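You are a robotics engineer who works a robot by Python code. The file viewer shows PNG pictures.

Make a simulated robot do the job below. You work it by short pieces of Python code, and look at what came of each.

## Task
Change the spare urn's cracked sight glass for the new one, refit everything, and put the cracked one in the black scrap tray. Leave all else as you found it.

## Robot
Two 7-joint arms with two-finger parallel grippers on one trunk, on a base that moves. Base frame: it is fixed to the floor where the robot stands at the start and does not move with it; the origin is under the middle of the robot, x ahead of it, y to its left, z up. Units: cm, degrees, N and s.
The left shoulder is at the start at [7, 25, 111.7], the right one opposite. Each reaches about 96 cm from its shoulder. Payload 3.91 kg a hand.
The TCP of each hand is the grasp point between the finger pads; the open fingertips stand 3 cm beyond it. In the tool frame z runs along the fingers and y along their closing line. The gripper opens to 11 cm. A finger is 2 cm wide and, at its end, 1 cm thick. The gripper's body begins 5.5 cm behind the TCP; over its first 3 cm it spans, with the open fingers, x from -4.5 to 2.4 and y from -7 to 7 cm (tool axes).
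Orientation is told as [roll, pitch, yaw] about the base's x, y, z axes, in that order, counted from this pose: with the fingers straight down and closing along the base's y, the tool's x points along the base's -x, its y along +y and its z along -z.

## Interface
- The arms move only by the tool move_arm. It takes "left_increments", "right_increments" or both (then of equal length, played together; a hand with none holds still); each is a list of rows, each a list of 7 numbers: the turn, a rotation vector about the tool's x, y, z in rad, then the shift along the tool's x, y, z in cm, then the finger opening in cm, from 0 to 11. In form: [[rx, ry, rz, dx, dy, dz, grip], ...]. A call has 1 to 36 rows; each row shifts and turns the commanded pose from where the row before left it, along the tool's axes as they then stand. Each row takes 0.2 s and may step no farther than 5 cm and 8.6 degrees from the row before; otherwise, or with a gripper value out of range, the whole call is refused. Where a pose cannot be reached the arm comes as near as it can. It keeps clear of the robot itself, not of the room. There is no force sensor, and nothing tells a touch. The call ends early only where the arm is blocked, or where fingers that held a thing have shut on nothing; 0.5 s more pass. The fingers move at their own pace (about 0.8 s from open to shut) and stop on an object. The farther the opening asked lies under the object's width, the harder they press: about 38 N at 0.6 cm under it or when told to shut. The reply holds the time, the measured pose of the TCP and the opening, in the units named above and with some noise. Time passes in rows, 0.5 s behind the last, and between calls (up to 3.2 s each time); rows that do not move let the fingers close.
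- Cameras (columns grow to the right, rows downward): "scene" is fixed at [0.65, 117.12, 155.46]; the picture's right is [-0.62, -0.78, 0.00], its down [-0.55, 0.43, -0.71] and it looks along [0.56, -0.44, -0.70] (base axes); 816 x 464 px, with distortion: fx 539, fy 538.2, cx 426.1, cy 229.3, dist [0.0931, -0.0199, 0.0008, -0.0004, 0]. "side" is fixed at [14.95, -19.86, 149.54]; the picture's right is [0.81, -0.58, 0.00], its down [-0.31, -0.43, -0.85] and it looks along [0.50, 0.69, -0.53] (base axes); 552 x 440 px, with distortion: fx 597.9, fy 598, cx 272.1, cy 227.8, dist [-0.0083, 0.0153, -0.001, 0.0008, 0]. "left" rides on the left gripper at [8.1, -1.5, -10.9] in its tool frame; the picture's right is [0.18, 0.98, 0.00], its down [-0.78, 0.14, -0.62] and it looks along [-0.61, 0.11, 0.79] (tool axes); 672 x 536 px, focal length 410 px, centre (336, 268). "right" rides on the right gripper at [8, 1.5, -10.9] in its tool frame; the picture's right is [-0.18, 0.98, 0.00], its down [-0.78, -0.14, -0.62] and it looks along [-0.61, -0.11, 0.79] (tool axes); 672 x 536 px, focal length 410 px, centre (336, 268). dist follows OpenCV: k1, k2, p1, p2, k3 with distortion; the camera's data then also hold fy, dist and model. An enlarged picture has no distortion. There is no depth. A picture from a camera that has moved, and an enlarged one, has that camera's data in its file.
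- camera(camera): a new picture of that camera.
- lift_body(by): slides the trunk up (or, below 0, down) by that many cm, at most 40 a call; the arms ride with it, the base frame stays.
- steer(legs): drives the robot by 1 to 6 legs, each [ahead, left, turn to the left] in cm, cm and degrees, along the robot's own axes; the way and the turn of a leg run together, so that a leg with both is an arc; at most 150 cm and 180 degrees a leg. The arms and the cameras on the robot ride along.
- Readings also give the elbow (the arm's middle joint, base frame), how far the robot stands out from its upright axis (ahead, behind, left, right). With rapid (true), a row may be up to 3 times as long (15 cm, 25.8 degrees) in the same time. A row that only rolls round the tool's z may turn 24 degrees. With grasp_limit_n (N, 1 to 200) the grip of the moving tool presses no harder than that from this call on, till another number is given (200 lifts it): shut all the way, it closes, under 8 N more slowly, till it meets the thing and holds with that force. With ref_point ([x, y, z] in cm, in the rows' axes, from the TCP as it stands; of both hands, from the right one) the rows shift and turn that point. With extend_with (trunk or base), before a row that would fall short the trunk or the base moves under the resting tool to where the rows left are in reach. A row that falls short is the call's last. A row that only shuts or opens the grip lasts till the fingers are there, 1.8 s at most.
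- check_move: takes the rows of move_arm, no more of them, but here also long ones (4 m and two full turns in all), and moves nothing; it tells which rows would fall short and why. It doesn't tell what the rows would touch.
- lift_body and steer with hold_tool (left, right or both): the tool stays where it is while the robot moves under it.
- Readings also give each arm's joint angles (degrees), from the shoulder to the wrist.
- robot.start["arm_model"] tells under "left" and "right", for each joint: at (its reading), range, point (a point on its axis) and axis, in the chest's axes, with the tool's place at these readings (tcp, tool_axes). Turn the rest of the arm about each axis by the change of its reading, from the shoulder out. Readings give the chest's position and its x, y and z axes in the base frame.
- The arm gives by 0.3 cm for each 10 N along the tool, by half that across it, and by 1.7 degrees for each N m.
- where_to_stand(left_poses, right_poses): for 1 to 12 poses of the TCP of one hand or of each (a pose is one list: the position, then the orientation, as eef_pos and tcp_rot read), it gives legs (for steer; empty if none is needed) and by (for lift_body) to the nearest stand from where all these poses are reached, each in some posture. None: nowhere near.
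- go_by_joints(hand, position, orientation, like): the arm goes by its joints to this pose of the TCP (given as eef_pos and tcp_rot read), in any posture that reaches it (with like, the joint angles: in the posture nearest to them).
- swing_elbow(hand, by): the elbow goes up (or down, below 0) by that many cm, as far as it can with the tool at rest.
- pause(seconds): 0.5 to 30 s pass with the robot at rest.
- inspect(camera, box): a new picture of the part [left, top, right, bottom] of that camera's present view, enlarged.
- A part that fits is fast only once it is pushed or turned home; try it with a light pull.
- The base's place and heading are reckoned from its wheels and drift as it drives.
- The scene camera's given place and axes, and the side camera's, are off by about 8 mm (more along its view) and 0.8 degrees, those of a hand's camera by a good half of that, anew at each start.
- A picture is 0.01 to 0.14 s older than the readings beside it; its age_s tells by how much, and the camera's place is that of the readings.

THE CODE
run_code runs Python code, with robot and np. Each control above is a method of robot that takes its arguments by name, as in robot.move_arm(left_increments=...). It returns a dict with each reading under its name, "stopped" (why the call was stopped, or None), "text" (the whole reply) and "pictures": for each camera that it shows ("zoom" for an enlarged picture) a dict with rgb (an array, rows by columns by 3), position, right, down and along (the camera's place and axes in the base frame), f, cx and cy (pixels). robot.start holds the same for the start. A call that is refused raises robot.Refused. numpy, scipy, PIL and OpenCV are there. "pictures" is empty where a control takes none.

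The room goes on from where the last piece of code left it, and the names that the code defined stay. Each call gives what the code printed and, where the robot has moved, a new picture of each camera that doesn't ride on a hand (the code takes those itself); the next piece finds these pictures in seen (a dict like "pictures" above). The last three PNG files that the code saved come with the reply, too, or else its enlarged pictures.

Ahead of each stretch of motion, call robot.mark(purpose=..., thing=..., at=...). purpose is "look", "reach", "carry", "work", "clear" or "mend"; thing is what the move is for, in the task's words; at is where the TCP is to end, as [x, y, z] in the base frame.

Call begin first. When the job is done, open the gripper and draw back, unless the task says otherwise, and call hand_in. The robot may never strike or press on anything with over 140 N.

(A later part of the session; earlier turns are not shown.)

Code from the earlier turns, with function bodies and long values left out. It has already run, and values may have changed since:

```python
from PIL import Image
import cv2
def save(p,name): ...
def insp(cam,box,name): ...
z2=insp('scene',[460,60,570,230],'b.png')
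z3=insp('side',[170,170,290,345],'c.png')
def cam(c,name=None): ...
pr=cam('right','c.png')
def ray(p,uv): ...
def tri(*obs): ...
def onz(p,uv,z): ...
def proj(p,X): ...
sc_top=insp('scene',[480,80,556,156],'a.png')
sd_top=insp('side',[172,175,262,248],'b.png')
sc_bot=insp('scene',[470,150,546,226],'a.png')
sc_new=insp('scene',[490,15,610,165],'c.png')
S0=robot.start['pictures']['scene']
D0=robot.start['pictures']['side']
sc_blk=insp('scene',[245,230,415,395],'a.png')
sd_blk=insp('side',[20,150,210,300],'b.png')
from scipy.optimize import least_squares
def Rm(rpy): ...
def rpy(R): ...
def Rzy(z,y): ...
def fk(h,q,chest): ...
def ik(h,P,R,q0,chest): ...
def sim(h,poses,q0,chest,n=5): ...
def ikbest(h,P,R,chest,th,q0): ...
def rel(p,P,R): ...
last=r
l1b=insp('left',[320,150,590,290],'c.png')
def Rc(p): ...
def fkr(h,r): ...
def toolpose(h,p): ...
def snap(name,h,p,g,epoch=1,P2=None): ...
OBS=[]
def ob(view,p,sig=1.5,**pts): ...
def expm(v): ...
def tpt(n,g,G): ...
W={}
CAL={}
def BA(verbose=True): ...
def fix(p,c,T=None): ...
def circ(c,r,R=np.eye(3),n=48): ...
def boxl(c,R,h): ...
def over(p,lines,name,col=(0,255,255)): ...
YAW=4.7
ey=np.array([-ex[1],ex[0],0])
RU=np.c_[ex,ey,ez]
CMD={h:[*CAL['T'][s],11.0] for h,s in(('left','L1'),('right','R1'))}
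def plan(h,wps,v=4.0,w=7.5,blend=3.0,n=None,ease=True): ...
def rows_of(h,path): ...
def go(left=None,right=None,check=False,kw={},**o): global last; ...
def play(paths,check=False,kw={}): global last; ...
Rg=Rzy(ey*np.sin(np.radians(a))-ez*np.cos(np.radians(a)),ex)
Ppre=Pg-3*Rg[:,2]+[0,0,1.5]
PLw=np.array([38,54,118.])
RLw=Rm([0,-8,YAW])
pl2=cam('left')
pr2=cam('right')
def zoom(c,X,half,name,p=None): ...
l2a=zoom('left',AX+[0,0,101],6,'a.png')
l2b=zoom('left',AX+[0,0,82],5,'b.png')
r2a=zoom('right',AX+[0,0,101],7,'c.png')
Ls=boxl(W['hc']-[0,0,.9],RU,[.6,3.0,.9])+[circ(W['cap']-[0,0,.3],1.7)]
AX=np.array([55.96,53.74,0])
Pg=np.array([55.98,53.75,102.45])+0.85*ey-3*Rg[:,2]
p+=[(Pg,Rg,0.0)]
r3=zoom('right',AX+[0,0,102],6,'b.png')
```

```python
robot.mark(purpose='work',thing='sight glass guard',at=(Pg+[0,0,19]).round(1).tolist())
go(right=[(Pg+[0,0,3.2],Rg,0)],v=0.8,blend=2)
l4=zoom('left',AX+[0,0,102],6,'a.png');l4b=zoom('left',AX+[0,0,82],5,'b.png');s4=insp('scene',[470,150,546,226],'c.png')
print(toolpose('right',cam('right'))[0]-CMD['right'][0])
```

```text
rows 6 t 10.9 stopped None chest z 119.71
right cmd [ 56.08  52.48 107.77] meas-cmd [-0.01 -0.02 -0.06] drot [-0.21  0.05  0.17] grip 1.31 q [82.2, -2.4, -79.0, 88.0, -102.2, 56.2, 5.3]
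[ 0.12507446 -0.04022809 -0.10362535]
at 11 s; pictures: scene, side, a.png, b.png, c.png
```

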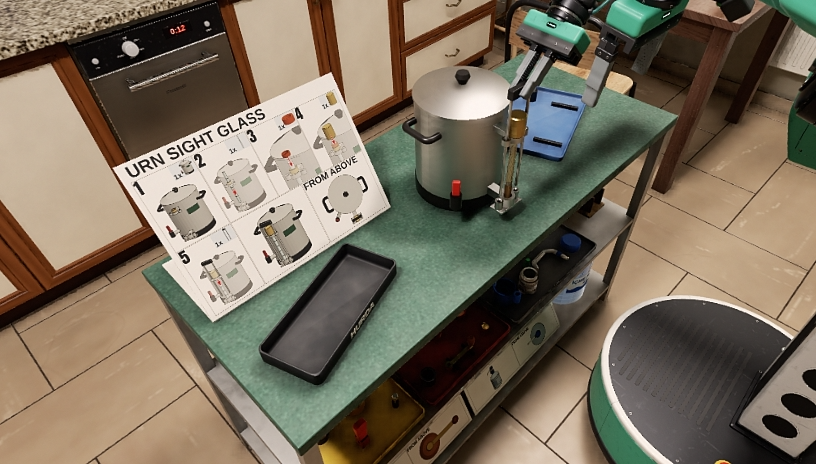

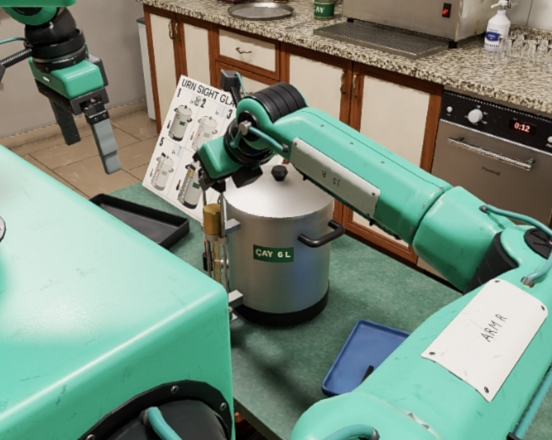

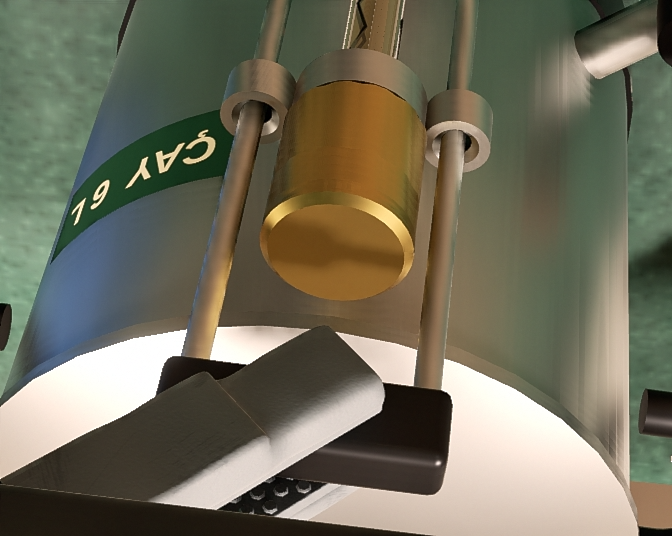

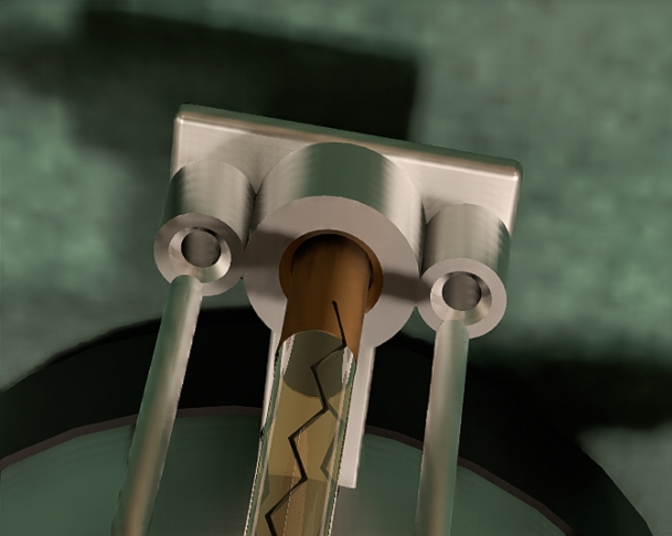

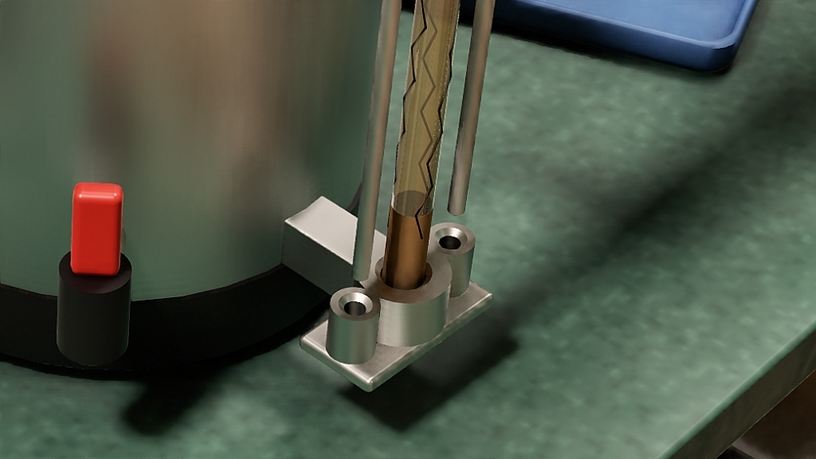

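```python
Rd=Rm([0,0,YAW])
Ppark=np.array([55,5,126.])
pr_=plan('right',[(Pg+[0,0,26],Rg,0,2.5),(Ppark,Rg,0,4.2)],blend=3)
for P,R,g in pr_[:16]: print((P-Pg).round(1),end=' ')
pl_=[tuple(CMD['left'])]*14+plan('left',[(AX+[0,0,109],Rd,5.5,3),(AX+[0,0,106],Rd,5.5,2)],blend=3)
play({'right':pr_,'left':pl_},check=True)
def chk(h,poses):
    print(robot.check_move(**{h+'_increments':rows_of(h,[(np.array(P,float),R,CMD[h][2]) for P,R in poses])})['text'])
chk('left',[(AX+[0,0,106],Rd),(AX+[0,0,101.8],Rd),(AX+[0,0,108],Rd),([60,35,106],Rd),([74,26,90],Rd),([74,26,80],Rd),([74,26,100],Rd),([84.2,17,100],Rd),([84.2,17,122],Rd),(AX+[0,0,122],Rd)])
print(tri((fix(s4,'scene'),(361,277)),(fix(l4b,'left',CAL['T']['L2']),(454,336))),tri((fix(s4,'scene'),(456,210)),(fix(l4b,'left',CAL['T']['L2']),(186,291))))
```

```text
[-0.  -0.   3.7] [-0.  -0.   4.9] [-0.  -0.   6.8] [-0.  -0.   9.2] [-0.  -0.  11.7] [-0.  -0.  14.1] [-0.  -0.  16.6] [-0. -0. 19.] [-0.  -0.  21.5] [-0.  -0.4 23.6] [-0. -2. 25.] [-0.1 -4.8 25.4] [-0.2 -8.8 25.2] [ -0.3 -12.9  24.8] [ -0.4 -16.9  24.4] [ -0.5 -21.   24. ] 26 every row is in reach
left hand would fall short: row 1, 2, 3, 4, 5, 6, 7, 8, 9, 10 (row 1: the arm would meet the other arm; short by 2.9 cm and 1.0 degrees; another posture of the arm reaches the last pose; with extend_with the robot looks for a place from which the rows are in reach)
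(array([55.83, 56.12, 83.14]), [0.08, 0.08]) (array([56.29, 51.19, 83.12]), [0.05, 0.05])
at 11 s; pictures: scene, side
```

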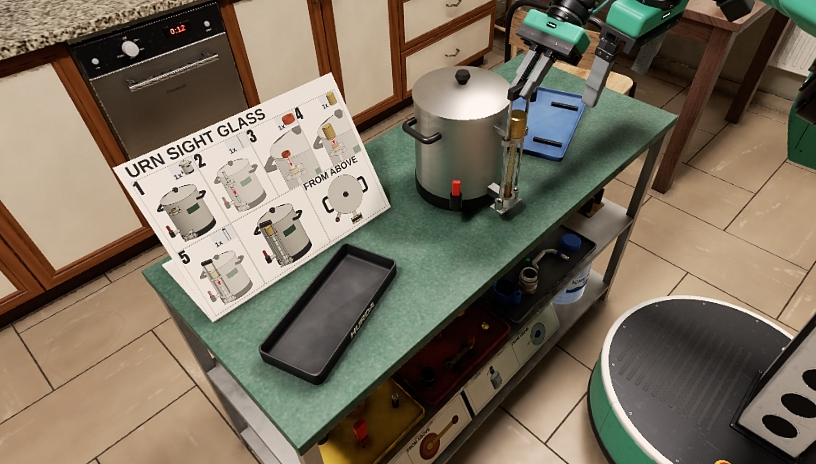

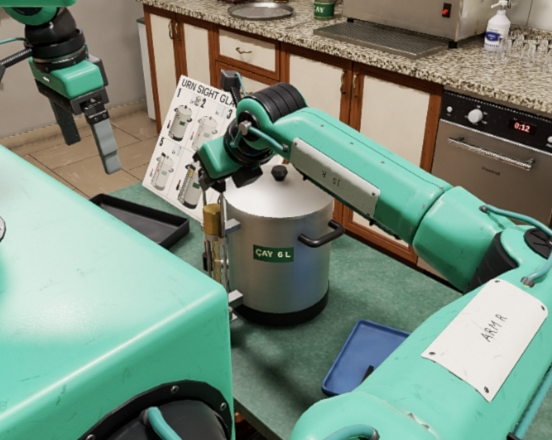

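```python
robot.mark(purpose='carry',thing='sight glass guard',at=Ppark.tolist())
play({'right':pr_,'left':pl_})
pl5=cam('left');l5=zoom('left',AX+[0,0,99],5,'a.png');r5=insp('right',[190,40,490,340],'b.png')
print(toolpose('left',pl5)[0]-CMD['left'][0])
chk('left',[(AX+[0,0,101.8],Rd),(AX+[0,0,108],Rd),([60,35,106],Rd),([74,26,90],Rd),([74,26,80],Rd),([74,26,100],Rd),([84.2,17,100],Rd),([84.2,17,122],Rd),(AX+[0,0,122],Rd)])
d5=zoom('side',AX+[0,0,102],7,'c.png')
```

```text
rows 26 t 17.1 stopped None chest z 119.71
right cmd [ 55.   5. 126.] meas-cmd [-0.01  0.1   0.12] drot [-0.11  0.06 -0.03] grip 1.31 q [79.7, 58.9, -39.7, 126.1, -58.8, 81.7, -9.8]
left cmd [ 55.96  53.74 106.  ] meas-cmd [ 0.04 -0.04  0.22] drot [ 0.12 -0.19  0.1 ] grip 5.48 q [-39.0, 133.9, 33.0, 116.2, 115.0, -63.8, 41.3]
[0.12545316 0.00834266 0.35563728]
left hand would fall short: row 3, 4, 5, 6, 7, 8, 9 (row 3: joint 1, 2 at its end (1 is at the shoulder); short by 0.9 cm and 0.0 degrees; another posture of the arm reaches the last pose; with extend_with the robot looks for a place from which the rows are in reach)
at 17 s; pictures: scene, side, a.png, b.png, c.png
```

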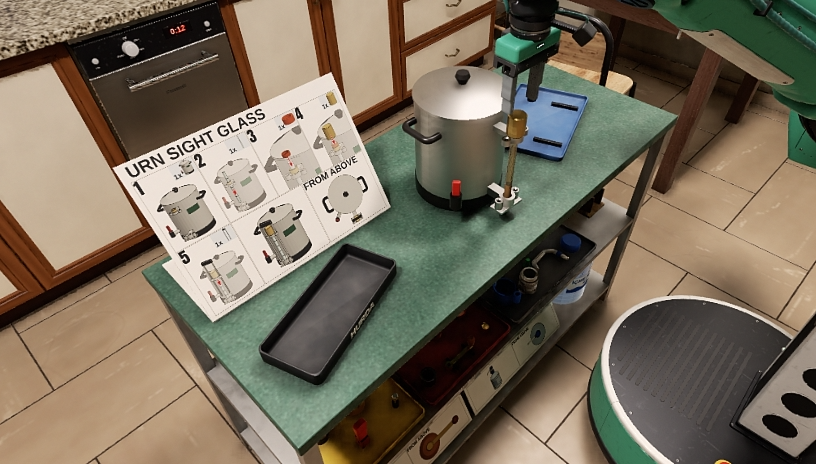

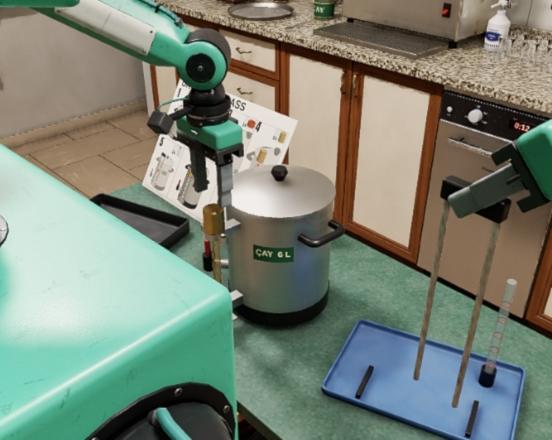

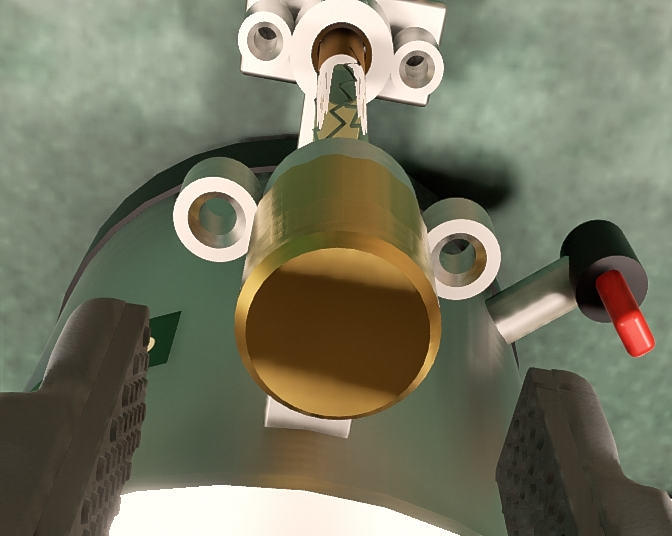

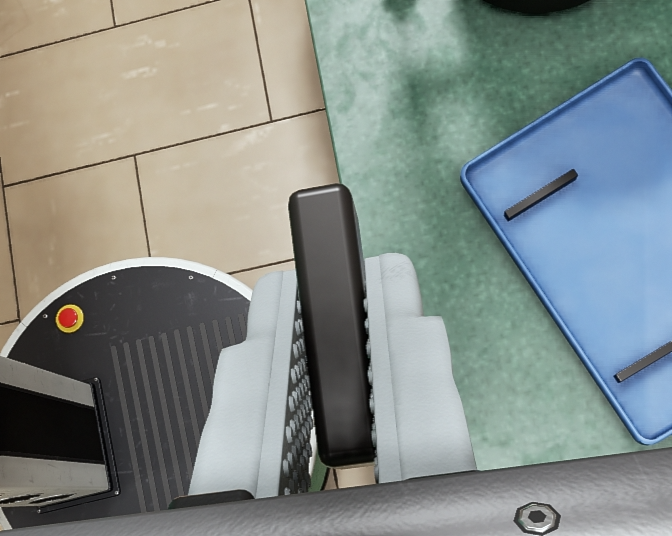

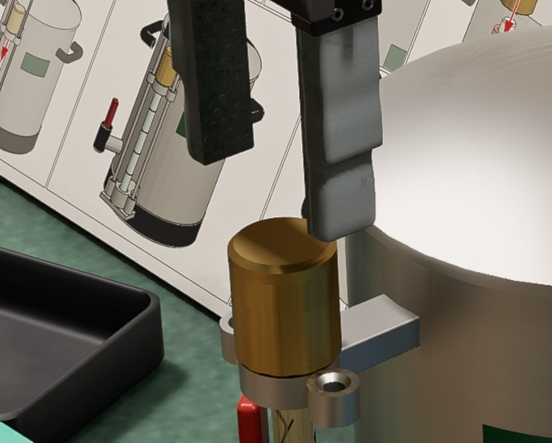

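```python
snap('L5','left',pl5,5.5,1,last['left_eef_pos'])
ob('L5',l5,1.5,cap=(337,332),rul=(460,259),rur=(217,219),rll=(418,65),rlr=(264,37),T_L5_pm=(151,305),T_L5_pp=(529,368),T_L5_mp=(495,482))
ob('side',d5,1.5,cap=(283,241),rur=(334,383),T_L5_pp=(203,165),T_L5_mp=(255,148))
ob('L2',l4,1.5,cap=(336,252))
BA()
SF=fix(S0,'scene');DF=fix(D0,'side')
print('tap',tri((fix(l5,'left',CAL['T']['L5']),(636,342)),(fix(sc_bot,'scene'),(98,190))))
print('tablecorner',tri((fix(l1b,'left',CAL['T']['L1']),(643,117)),(SF,(301,453))),tri((fix(sc_new,'scene'),(793,313)),(fix(pr,'right',CAL['T']['R0']),(251,61))))
Pcap=np.array([53.,73.5,0]);Pseal=np.array([51.5,67.5,0])
chk('left',[(AX+[0,0,101.8],Rd),(AX+[0,0,108],Rd),(Pcap+[0,0,104],Rd),(Pcap+[0,0,80.5],Rd),(Pcap+[0,0,104],Rd),(AX+[0,0,107],Rd),(Pseal+[0,0,104],Rd),(Pseal+[0,0,79],Rd)])
q=fix(l1b,'left',CAL['T']['L1']);b=fix(sc_blk,'scene');d=fix(sd_blk,'side')
print(tri((q,(48,243)),(b,(586,87)),(d,(405,273))),tri((q,(62,385)),(b,(448,39)),(d,(489,202))),tri((q,(490,204)),(b,(378,400)),(d,(139,187))),tri((b,(214,330)),(d,(237,130))))
```

```text
rms 0.64 [('side', 'cap', [2.4, -0.4]), ('L2', 'cap', [-0.4, 2.9]), ('L5', 'T_L5_mp', [0.1, -5.3])]
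scene [ 0.05 -0.04 -1.02] [-0.87 -0.71  0.12] [0.17 0.17 0.27] [0.1  0.09 0.12]
side [0.39 0.21 0.78] [-0.01 -0.3  -0.08] [0.21 0.19 0.16] [0.12 0.13 0.09]
left [0.26 0.06 0.59] [-0.22 -0.14  0.18] [0.02 0.04 0.06] [0.11 0.07 0.07]
right [-0.1   0.31 -0.91] [ 0.07 -0.46 -0.39] [0.02 0.04 0.06] [0.11 0.09 0.08]
od [ 0.033 -0.125  0.001] G [ 0.99  0.09  3.    2.35  4.62  2.53 -6.4 ]
L0 [ 0.03 -0.   -0.01] [0.02 0.02 0.02]
R0 [-0.03 -0.   -0.04] [-0.01  0.02  0.01]
L1 [ 0.04 -0.02  0.01] [-0.04  0.02 -0.01]
R1 [-0.01  0.03  0.16] [-0.02 -0.01  0.  ]
L2 [-0.02  0.04 -0.04] [ 0.04  0.01 -0.  ]
R2 [-0.02 -0.02  0.01] [-0.01  0.    0.  ]
L5 [-0.   -0.03 -0.05] [ 0.03 -0.06 -0.01]
cap [ 55.96  53.73 101.31] [0.05 0.05 0.07]
hc [ 56.04  53.77 104.06] [0.06 0.06 0.09]
hl [ 55.83  56.6  104.07] [0.09 0.1  0.1 ]
hold [84.09 17.04 79.27] [0.14 0.1  0.17]
hr [ 56.28  50.89 104.07] [0.09 0.1  0.1 ]
ntop [84.17 17.02 96.68] [0.14 0.1  0.15]
pFL [54.2  56.84 79.81] [0.08 0.06 0.11]
pFR [54.75 50.37 79.81] [0.07 0.06 0.1 ]
rAf [78.93 14.9  77.26] [0.13 0.1  0.17]
rAn [72.85 11.63 77.33] [0.12 0.1  0.16]
rBf [70.86 29.83 77.25] [0.1  0.08 0.13]
rBn [64.77 26.58 77.34] [0.1  0.08 0.13]
rll [55.75 56.2  82.04] [0.07 0.06 0.1 ]
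rlr [56.2  51.29 82.  ] [0.07 0.05 0.1 ]
rul [55.77 56.22 97.23] [0.06 0.05 0.08]
rur [56.19 51.28 97.18] [0.05 0.05 0.07]
sock [55.94 53.7  82.02] [0.07 0.06 0.1 ]
tap (array([60.15, 64.24, 88.44]), [0.1, 0.1])
tablecorner (array([ 38.74, 112.16,  75.44]), [0.29, 0.29]) (array([55.54, -6.45, 75.64]), [0.06, 0.06])
every row is in reach
(array([57.49, 81.37, 79.33]), [0.26, 0.12, 0.15]) (array([67.16, 86.24, 79.49]), [0.23, 0.07, 0.25]) (array([ 45.66, 104.41,  79.7 ]), [0.11, 0.15, 0.16]) (array([ 55.89, 109.59,  79.3 ]), [0.1, 0.1])
at 17 s; pictures: scene, side
```

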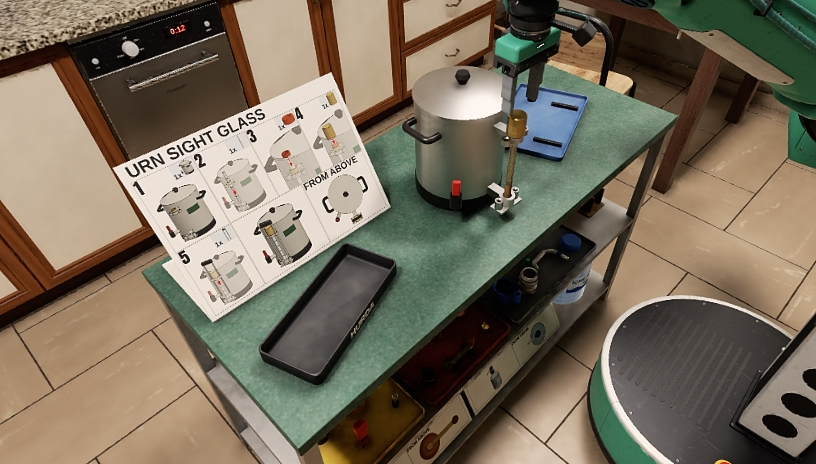

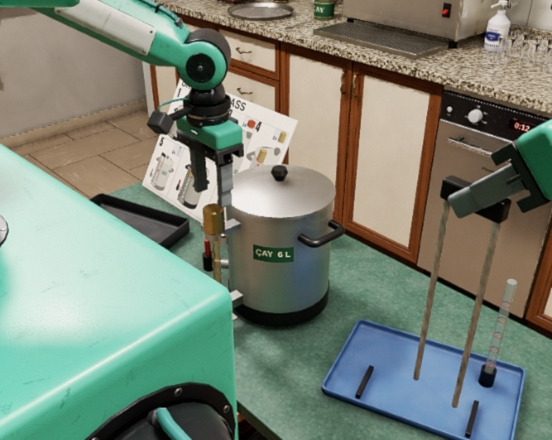

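```python
def drop(view,k,first=True):
    i=[i for i,o in enumerate(OBS) if o[0]==view and o[1]==k];OBS.pop(i[0] if first else i[-1])
drop('L5','T_L5_mp');drop('L2','cap');drop('side','cap')
BA(False)
def ortho(p,c,z,half=4,res=0.08):
    g=np.arange(-half,half,res);X,Y=np.meshgrid(g+c[0],g+c[1]);D=np.stack([X,Y,np.full_like(X,z)],-1)-p['position']
    a=D@p['along'];u=p['cx']+p['f']*(D@p['right'])/a;v=p['cy']+p['f']*(D@p['down'])/a
    return cv2.remap(np.asarray(p['rgb']).astype(np.float32),u.astype(np.float32),v.astype(np.float32),cv2.INTER_LINEAR)
def sweep(p,q,c,zs,half=3.5):
    out=[]
    for z in zs:
        A=[ortho(k,c,z,half).mean(2) for k in(p,q)];A=[cv2.GaussianBlur(a,(0,0),1.5)-cv2.GaussianBlur(a,(0,0),7) for a in A]
        out.append(np.corrcoef(A[0].ravel(),A[1].ravel())[0,1])
    i=int(np.argmax(out));return round(zs[i],2),round(out[i],2)
ta=fix(zoom('left',[52,70,76],7,'t1.png'),'left',CAL['T']['L5']);tb=fix(zoom('scene',[52,70,76],7,'t2.png'),'scene')
print('table z',sweep(ta,tb,[52,70],np.arange(74.5,77.5,.03)),sweep(ta,fix(l1b,'left',CAL['T']['L1']),[50,77],np.arange(74.5,77.5,.03),2))
CMD['left'][:2]=CAL['T']['L5'];AX=np.array([55.97,53.74,0])
Pc=AX+[0,0,101.8]
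robot.mark(purpose='reach',thing='brass cap of the sight glass',at=Pc.round(1).tolist())
play({'left':plan('left',[(Pc,Rd,4.8)],v=1.5,blend=2)+[(Pc,Rd,0.0)]},kw=dict(grasp_limit_n=30))
l6=insp('left',[200,80,470,330],'a.png');print(toolpose('left',l6)[0]-Pc)
robot.mark(purpose='work',thing='brass cap of the sight glass',at=(Pc+[0,0,6]).round(1).tolist())
go(left=[(Pc+[0,0,1.3],Rd,0)],v=0.4,blend=2)
l7=insp('left',[200,80,470,330],'b.png');print(toolpose('left',l7)[0]-CMD['left'][0])
d7=insp('side',[172,175,262,248],'c.png')
```

```text
table z (np.float64(75.94), np.float64(0.31)) (np.float64(76.0), np.float64(0.12))
rows 6 t 19.4 stopped None chest z 119.7
left cmd [ 55.97  53.74 101.8 ] meas-cmd [-0.12  0.1  -0.24] drot [0. 0. 0.] grip 3.38 q [-43.7, 134.6, 31.0, 116.7, 110.9, -58.6, 43.2]
[-0.06018849  0.03523978 -0.13450358]
rows 6 t 20.9 stopped None chest z 119.64
left cmd [ 55.97  53.74 103.1 ] meas-cmd [ 0.14  0.27 -0.95] drot [-0.01  0.1   0.  ] grip 3.42 q [-42.9, 134.4, 31.2, 116.7, 111.5, -59.5, 42.8]
[ 0.20099443  0.2036904  -0.9726648 ]
at 21 s; pictures: scene, side, a.png, b.png, c.png
```

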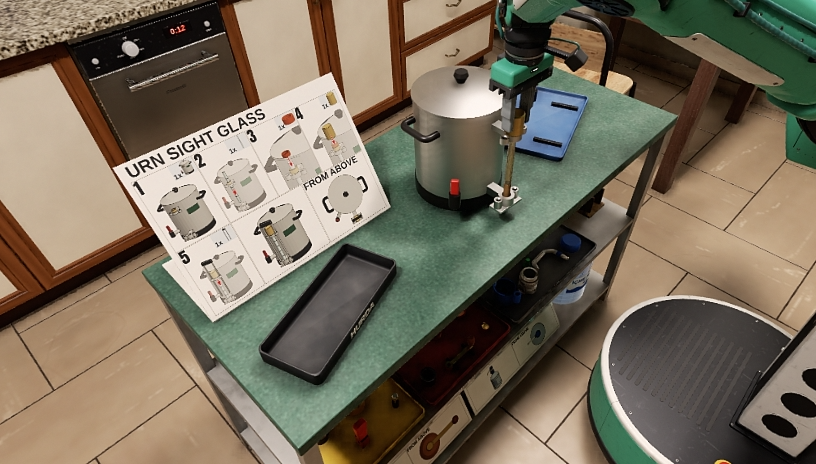

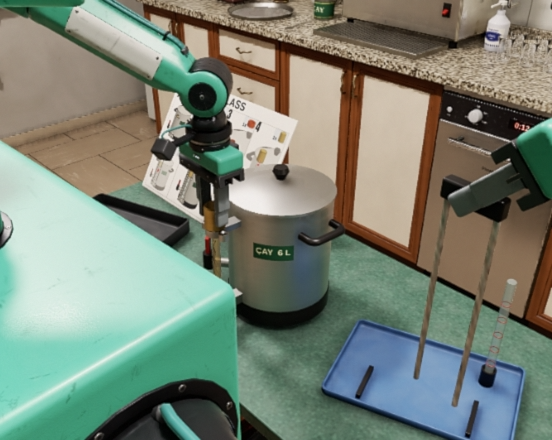

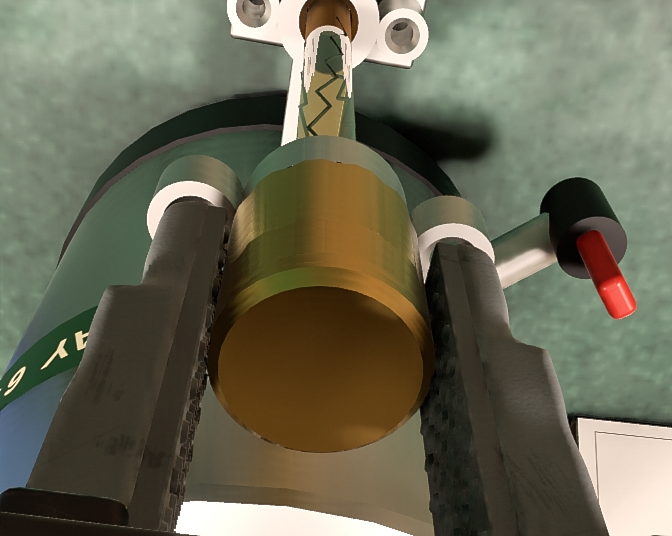

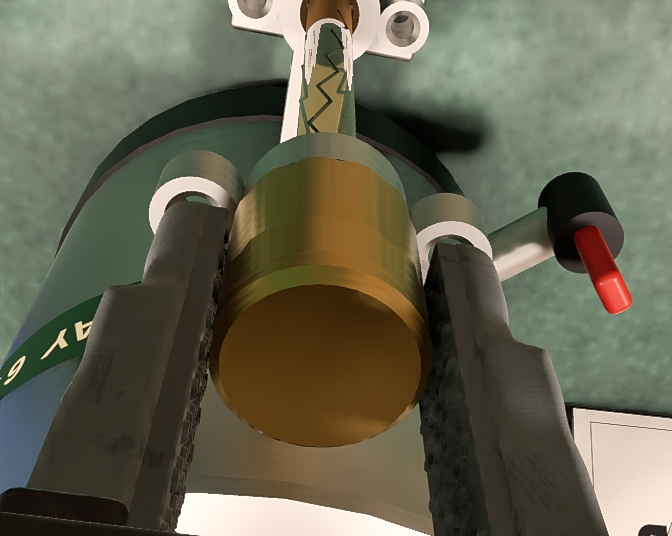

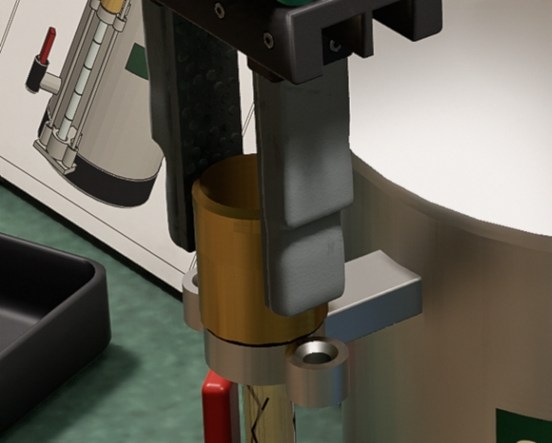

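```python
robot.mark(purpose='work',thing='brass cap of the sight glass',at=Pc.round(1).tolist())
go(left=[(Pc+[0,0,.15],Rd,0)],v=0.5,blend=1.5)
l8=insp('left',[200,80,470,330],'b.png');print(toolpose('left',l8)[0]-CMD['left'][0])
d8=insp('side',[172,175,262,248],'c.png')
a_=fix(sc_top,'scene');b_=fix(sd_top,'side');c_=fix(z2,'scene');d_=fix(z3,'side')
rim=[(a_,(0,234)),(a_,(100,238)),(a_,(200,227)),(a_,(300,188)),(a_,(374,80)),(b_,(552,249)),(b_,(450,231)),(b_,(370,183)),(b_,(313,85)),(c_,(131,85)),(c_,(265,16)),(d_,(543,55))]
def f(x): return [np.linalg.norm(onz(p,uv,x[2])[:2]+0*x[2]-x[:2])-x[3] for p,uv in rim]
s=least_squares(f,[70,55,100,10],diff_step=1e-3);print(s.x,s.fun.round(2),'rim gap',np.linalg.norm(s.x[:2]-AX[:2])-s.x[3])
insp('scene',[295,120,375,170],'a.png');
```

```text
rows 4 t 21.9 stopped None chest z 119.74
left cmd [ 55.97  53.74 101.95] meas-cmd [-0.23  0.15 -0.18] drot [-0.01  0.1   0.1 ] grip 3.42 q [-43.4, 134.6, 31.0, 116.7, 111.2, -58.9, 43.1]
[-0.2016918   0.11074685 -0.00934917]
[69.91618672 54.92658972 99.92674161  9.75352729] [ 0.04 -0.04  0.06  0.02 -0.03 -0.14  0.17 -0.12  0.03 -0.06  0.01  0.05] rim gap 4.243047978377179
at 22 s; pictures: scene, side, b.png, c.png, a.png
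```

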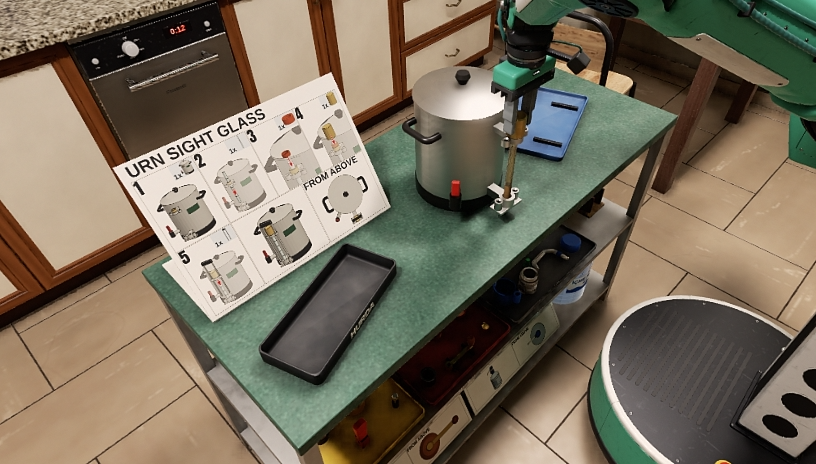

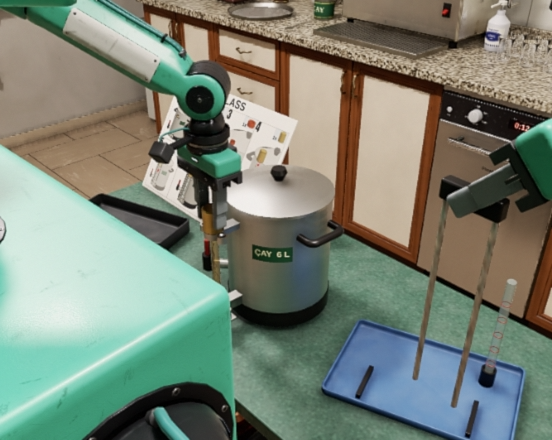

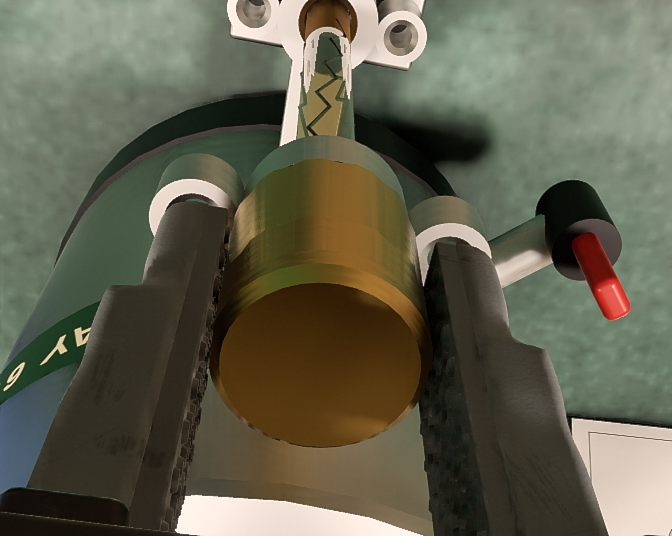

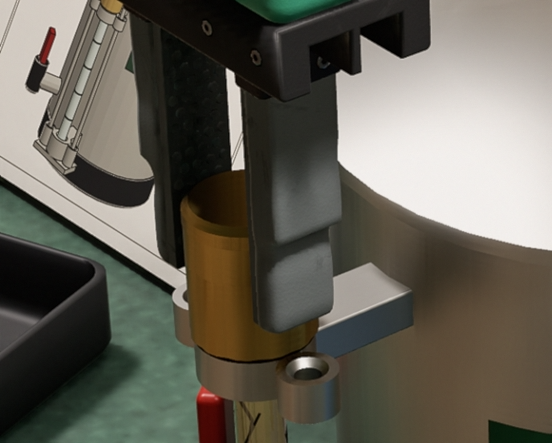

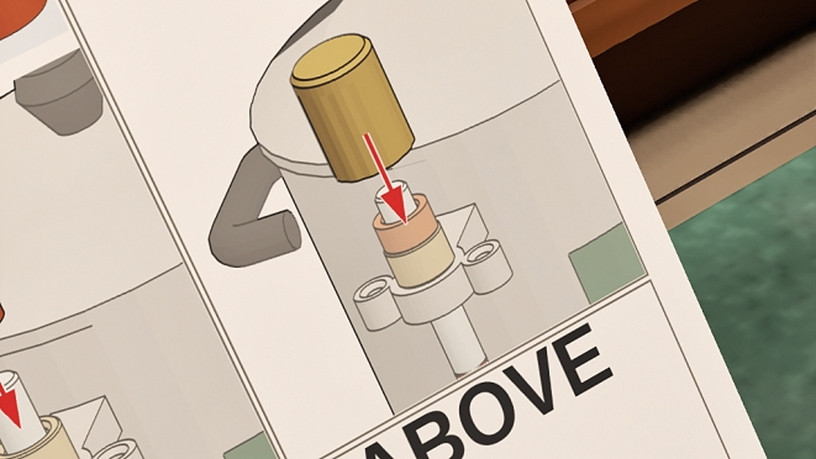

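```python
TI=(np.zeros(3),np.eye(3))
def circfit(obs,x0,fixr=None,fixz=None):
    "obs: list of (pic,[uv..]); horizontal circle in the pic's frame -> cx,cy,z,r"
    def f(x):
        r=[]
        for p,uvs in obs:
            for uv in uvs:
                o,d=ray(p,uv);X=o+d*(x[2]-o[2])/d[2];r.append(np.linalg.norm(X[:2]-x[:2])-x[3])
        if fixr is not None: r.append(100*(x[3]-fixr))
        if fixz is not None: r.append(100*(x[2]-fixz))
        return r
    s=least_squares(f,x0);return s.x.round(3),np.abs(s.fun).max().round(3)
c5=circfit([(fix(l5,'left',CAL['T']['L5']),[(246,330),(337,248),(430,333),(338,415)])],[56,53.7,101.3,1.5],fixz=101.31);print(c5)
print(circfit([(fix(l6,'left',TI),[(218,368),(321,287),(423,368),(320,452)])],[0,0,.5,1.5],fixr=c5[0][3]))
print(circfit([(fix(l8,'left',TI),[(219,364),(321,283),(421,364),(320,446)])],[0,0,.5,1.5],fixr=c5[0][3]))
s8=insp('scene',[470,150,546,226],'t1.png')
def shift(p,q,box):
    x0,y0,x1,y1=box;A=np.asarray(p['rgb']).astype(np.float32).mean(2);B=np.asarray(q['rgb']).astype(np.float32).mean(2)
    m=cv2.matchTemplate(B,A[y0:y1,x0:x1],cv2.TM_CCOEFF_NORMED);_,v,_,(x,y)=cv2.minMaxLoc(m)
    f=lambda a,b,c:0.5*(a-c)/(a-2*b+c)
    return np.array([x-x0+f(*m[y,x-1:x+2]),y-y0+f(*m[y-1:y+2,x])]).round(2),round(v,2)
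sh=shift(sc_bot,s8,(295,320,480,395));print(sh,onz(fix(s8,'scene'),np.array([407,270])+sh[0],82.02)-onz(fix(s8,'scene'),(407,270),82.02))
```

```text
(array([ 56.052,  53.765, 101.31 ,   1.545]), np.float64(0.003))
(array([-0.112, -0.007,  0.18 ,  1.545]), np.float64(0.002))
(array([-0.175, -0.008,  0.398,  1.545]), np.float64(0.003))
(array([-2. ,  3.4], dtype=float32), 0.98) [-0.09  0.17  0.  ]
at 22 s; pictures: t1.png
```

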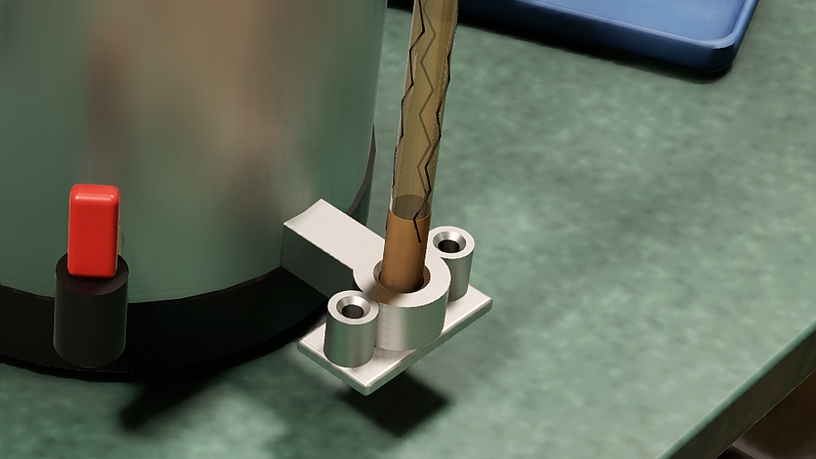

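```python
AX=np.array([55.88,53.89,0])
def screw(yaw0,yaw1,z0,z1,off,g=0.0,step=8.3):
    T=abs(yaw1-yaw0)/step;N=int(np.ceil(T+1.5));out=[]
    for i in range(1,N+1):
        t=i/N*(T+1.5);s=np.clip(np.linspace(t-1.5,t,15),0,T).mean()/T
        R=Rm([0,0,yaw0+(yaw1-yaw0)*s]);out.append((AX+[0,0,z0+(z1-z0)*s]-R@np.array([off,0,0]),R,g))
    return out
robot.mark(purpose='work',thing='brass cap of the sight glass',at=[55.9,53.9,102])
play({'left':screw(YAW,YAW+120,101.9,102.0,-0.1)},kw=dict(grasp_limit_n=200))
l9=insp('left',[200,80,470,330],'b.png');print(toolpose('left',l9)[0]-CMD['left'][0])
d9=insp('side',[172,175,262,248],'c.png');s9=insp('scene',[470,150,546,226],'t1.png');print(shift(sc_bot,s9,(295,320,480,395)))
s9t=insp('scene',[480,80,556,156],'a.png')
```

```text
rows 16 t 25.4 stopped None chest z 119.57
left cmd [ 55.94  53.81 102.  ] meas-cmd [ 0.01 -0.06 -0.2 ] drot [ 0.03  0.14 -0.3 ] grip 3.39 q [-40.6, 138.3, 26.2, 116.5, 115.0, -54.8, 160.5]
[ 0.10992188 -0.11183519 -0.17614708]
(array([-2.29,  3.56], dtype=float32), 0.98)
at 25 s; pictures: scene, side, c.png, t1.png, a.png
```

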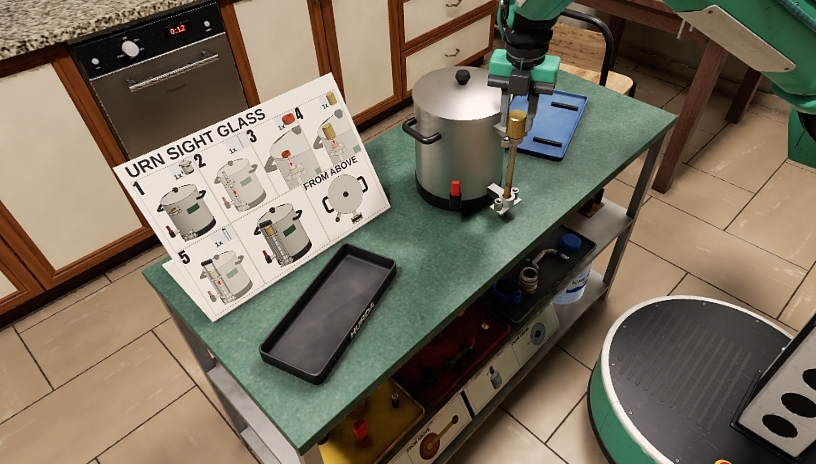

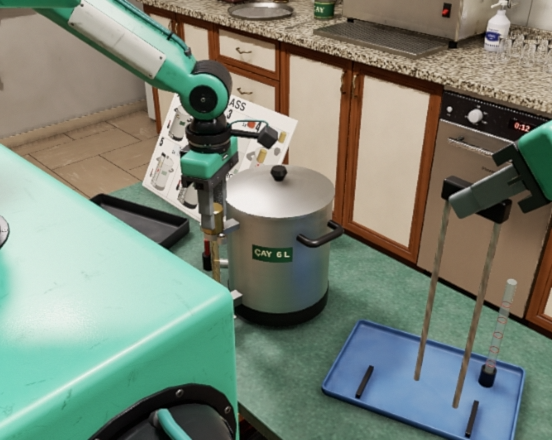

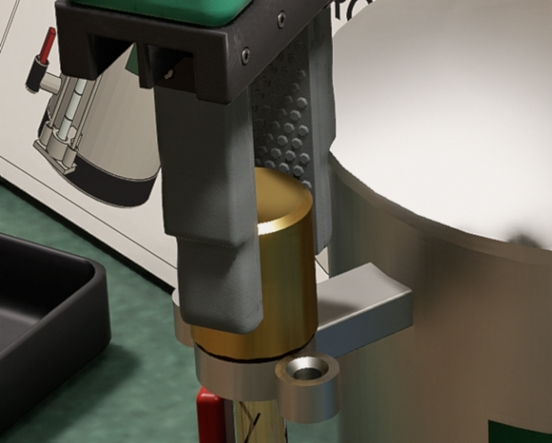

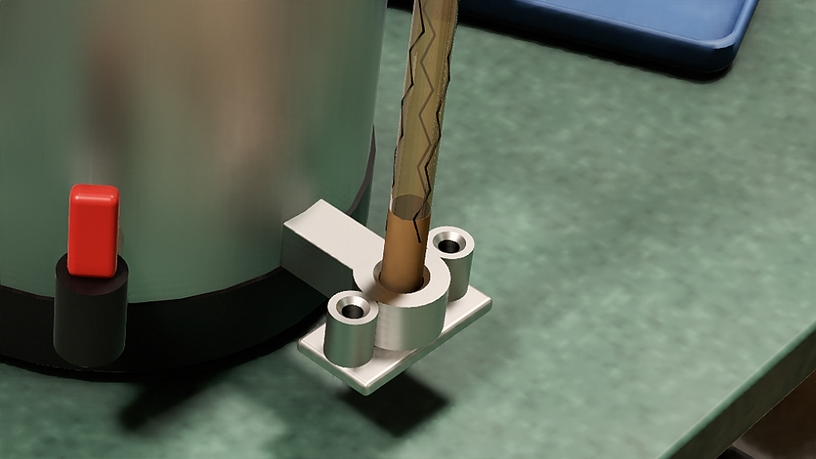

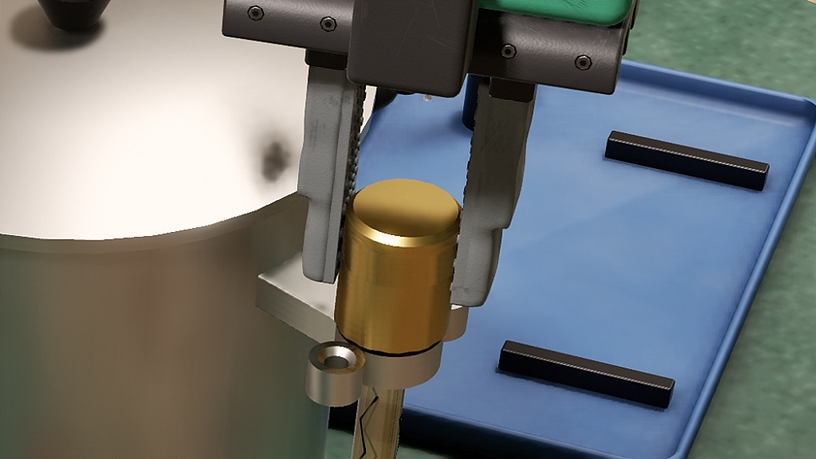

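```python
def crop(p,box,k=4):
    x0,y0,x1,y1=box;return cv2.resize(np.asarray(p['rgb']).astype(np.uint8)[y0:y1,x0:x1],None,fx=k,fy=k,interpolation=cv2.INTER_CUBIC)
Image.fromarray(np.vstack([np.hstack([crop(p,(180,310,330,410),3) for p in(sd_top,d8,d9)]),np.hstack([crop(p,(320,300,470,400),3) for p in(sc_top,sc_top,s9t)])])).save('a.png')
Image.fromarray(np.hstack([crop(p,(190,110,450,470),2) for p in(l8,l9)])).save('b.png')
```

```text
at 25 s; pictures: a.png, b.png
```

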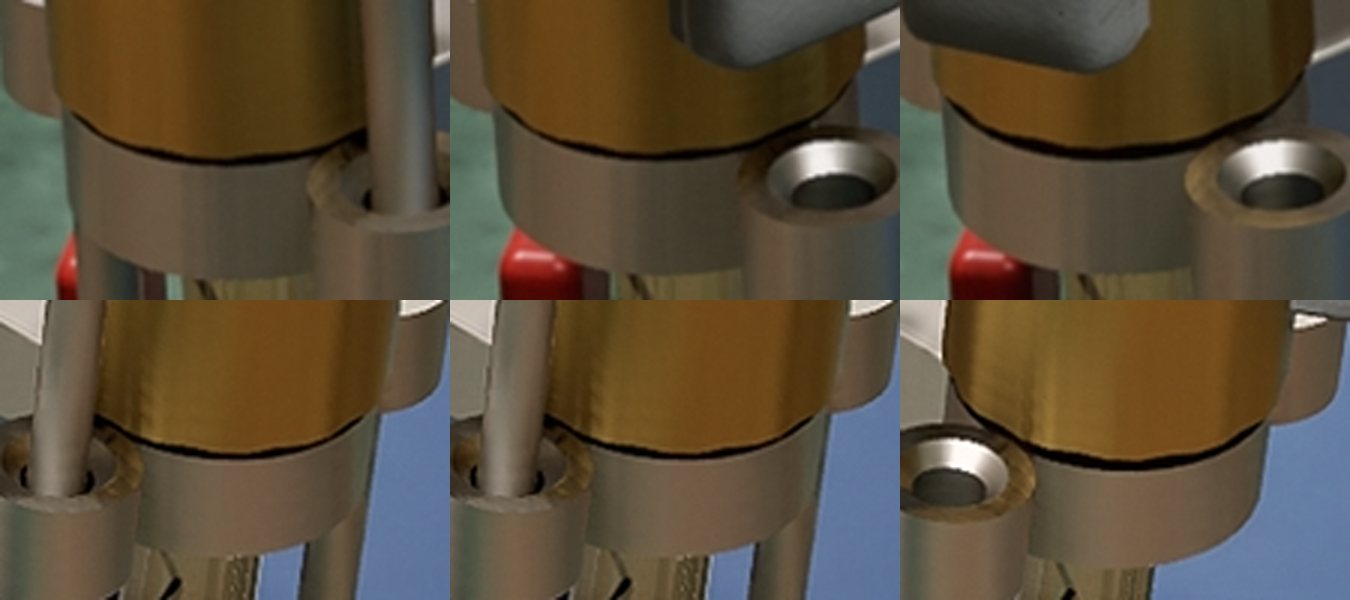

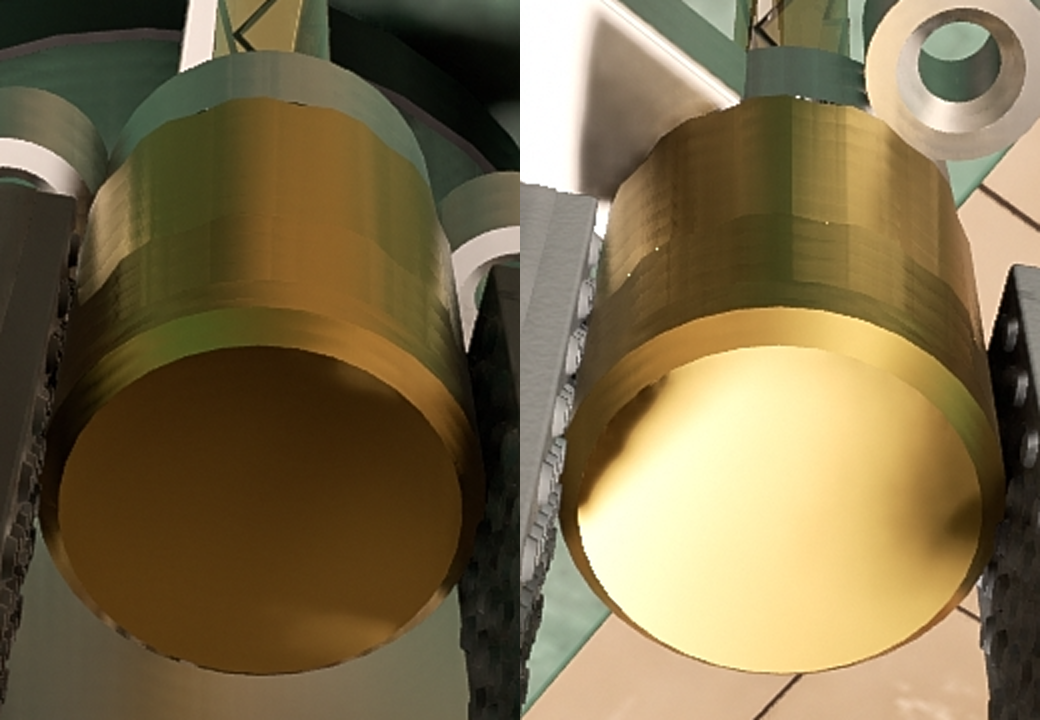

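```python
go(left=[(CMD['left'][0]+[0,0,.35],None,0)],v=0.3,blend=0.8)
l10=insp('left',[200,80,470,330],'t1.png');print(toolpose('left',l10)[0]-CMD['left'][0])
d10=insp('side',[172,175,262,248],'t1.png');s10t=insp('scene',[480,80,556,156],'t1.png')
Image.fromarray(np.vstack([np.hstack([crop(p,(180,310,330,410),3) for p in(d9,d10)]),np.hstack([crop(p,(320,300,470,400),3) for p in(s9t,s10t)])])).save('a.png')
print('cap',shift(s9t,s10t,(355,170,455,260)),'ring',shift(s9t,s10t,(300,350,365,410)))
```

```text
rows 2 t 26.2 stopped None chest z 119.6
left cmd [ 55.94  53.81 102.35] meas-cmd [ 0.14  0.1  -0.58] drot [ 0.03  0.14 -0.2 ] grip 3.39 q [-40.4, 138.2, 26.1, 116.6, 115.0, -54.8, 160.6]
[ 0.042777    0.19648524 -0.38325416]
cap (array([-2.99,  2.23], dtype=float32), 0.99) ring (array([-3.05,  2.18], dtype=float32), 0.97)
at 26 s; pictures: scene, side, t1.png, a.png
```

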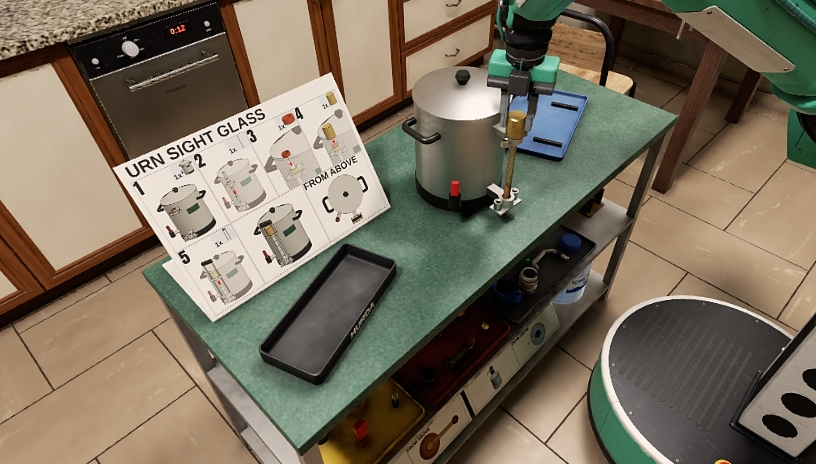

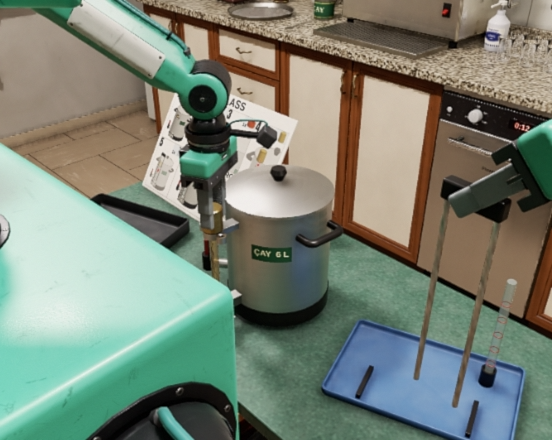

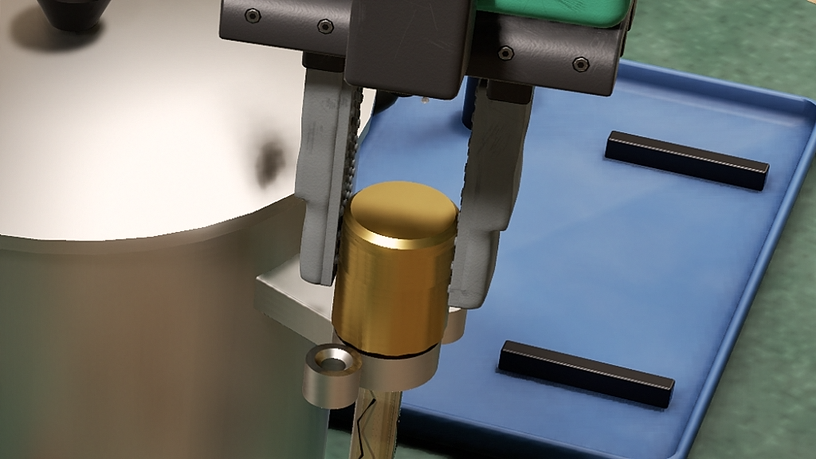

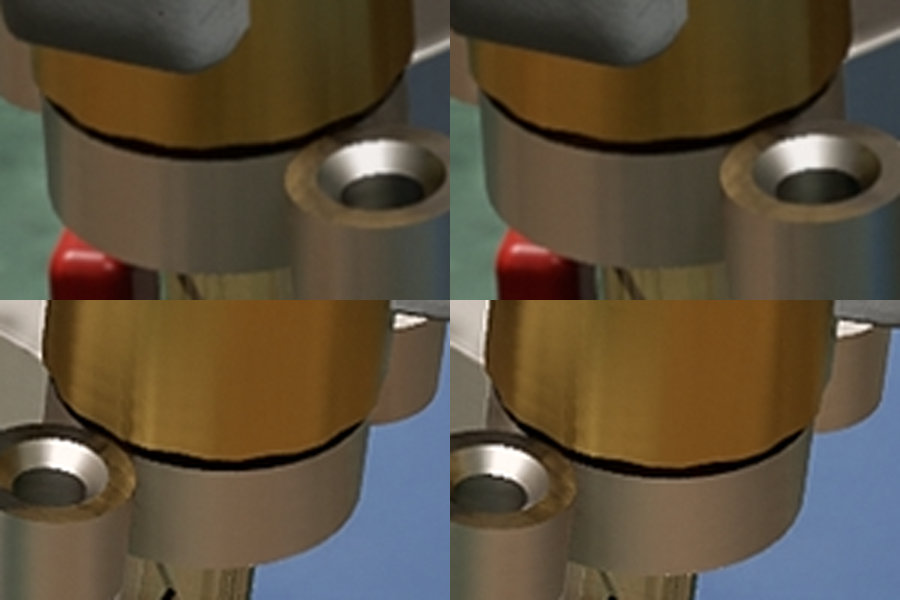

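```python
def urn(verbose=True):
    s=insp('scene',[470,150,546,226],'t1.png');sh,v=shift(s8,s,(295,290,385,398));q=fix(s,'scene')
    d=onz2(q,np.array([405,273.4])+sh,82.02)-onz2(q,(407,270),82.02)
    if verbose: print('urn shift',d.round(3),v)
    return d
def onz2(p,uv,z):
    o,d=ray(p,uv);return o+d*(z-o[2])/d[2]
AX0=np.array([55.98,53.74,0]);AX=AX0+urn()
def roll(P,yaw0,yaw1,g,step=22):
    T=abs(yaw1-yaw0)/step;N=int(np.ceil(T+1.5));out=[]
    for i in range(1,N+1):
        t=i/N*(T+1.5);s=np.clip(np.linspace(t-1.5,t,15),0,T).mean()/T;out.append((np.array(P),Rm([0,0,yaw0+(yaw1-yaw0)*s]),g))
    return out
_ro=rows_of
def rows_of(h,path): return (np.round(_ro(h,path),6)+0.0).tolist()
P=AX+[0,0,101.8];R1=Rm([0,0,YAW+120])
path=[(P,R1,4.6),(P,R1,4.6)]+roll(P,YAW+120,YAW-195,4.6)
play({'left':path},check=True)
```

```text
urn shift [-0.111  0.337  0.   ] 0.99
18 every row is in reach
at 26 s; pictures: scene, side, t1.png
```

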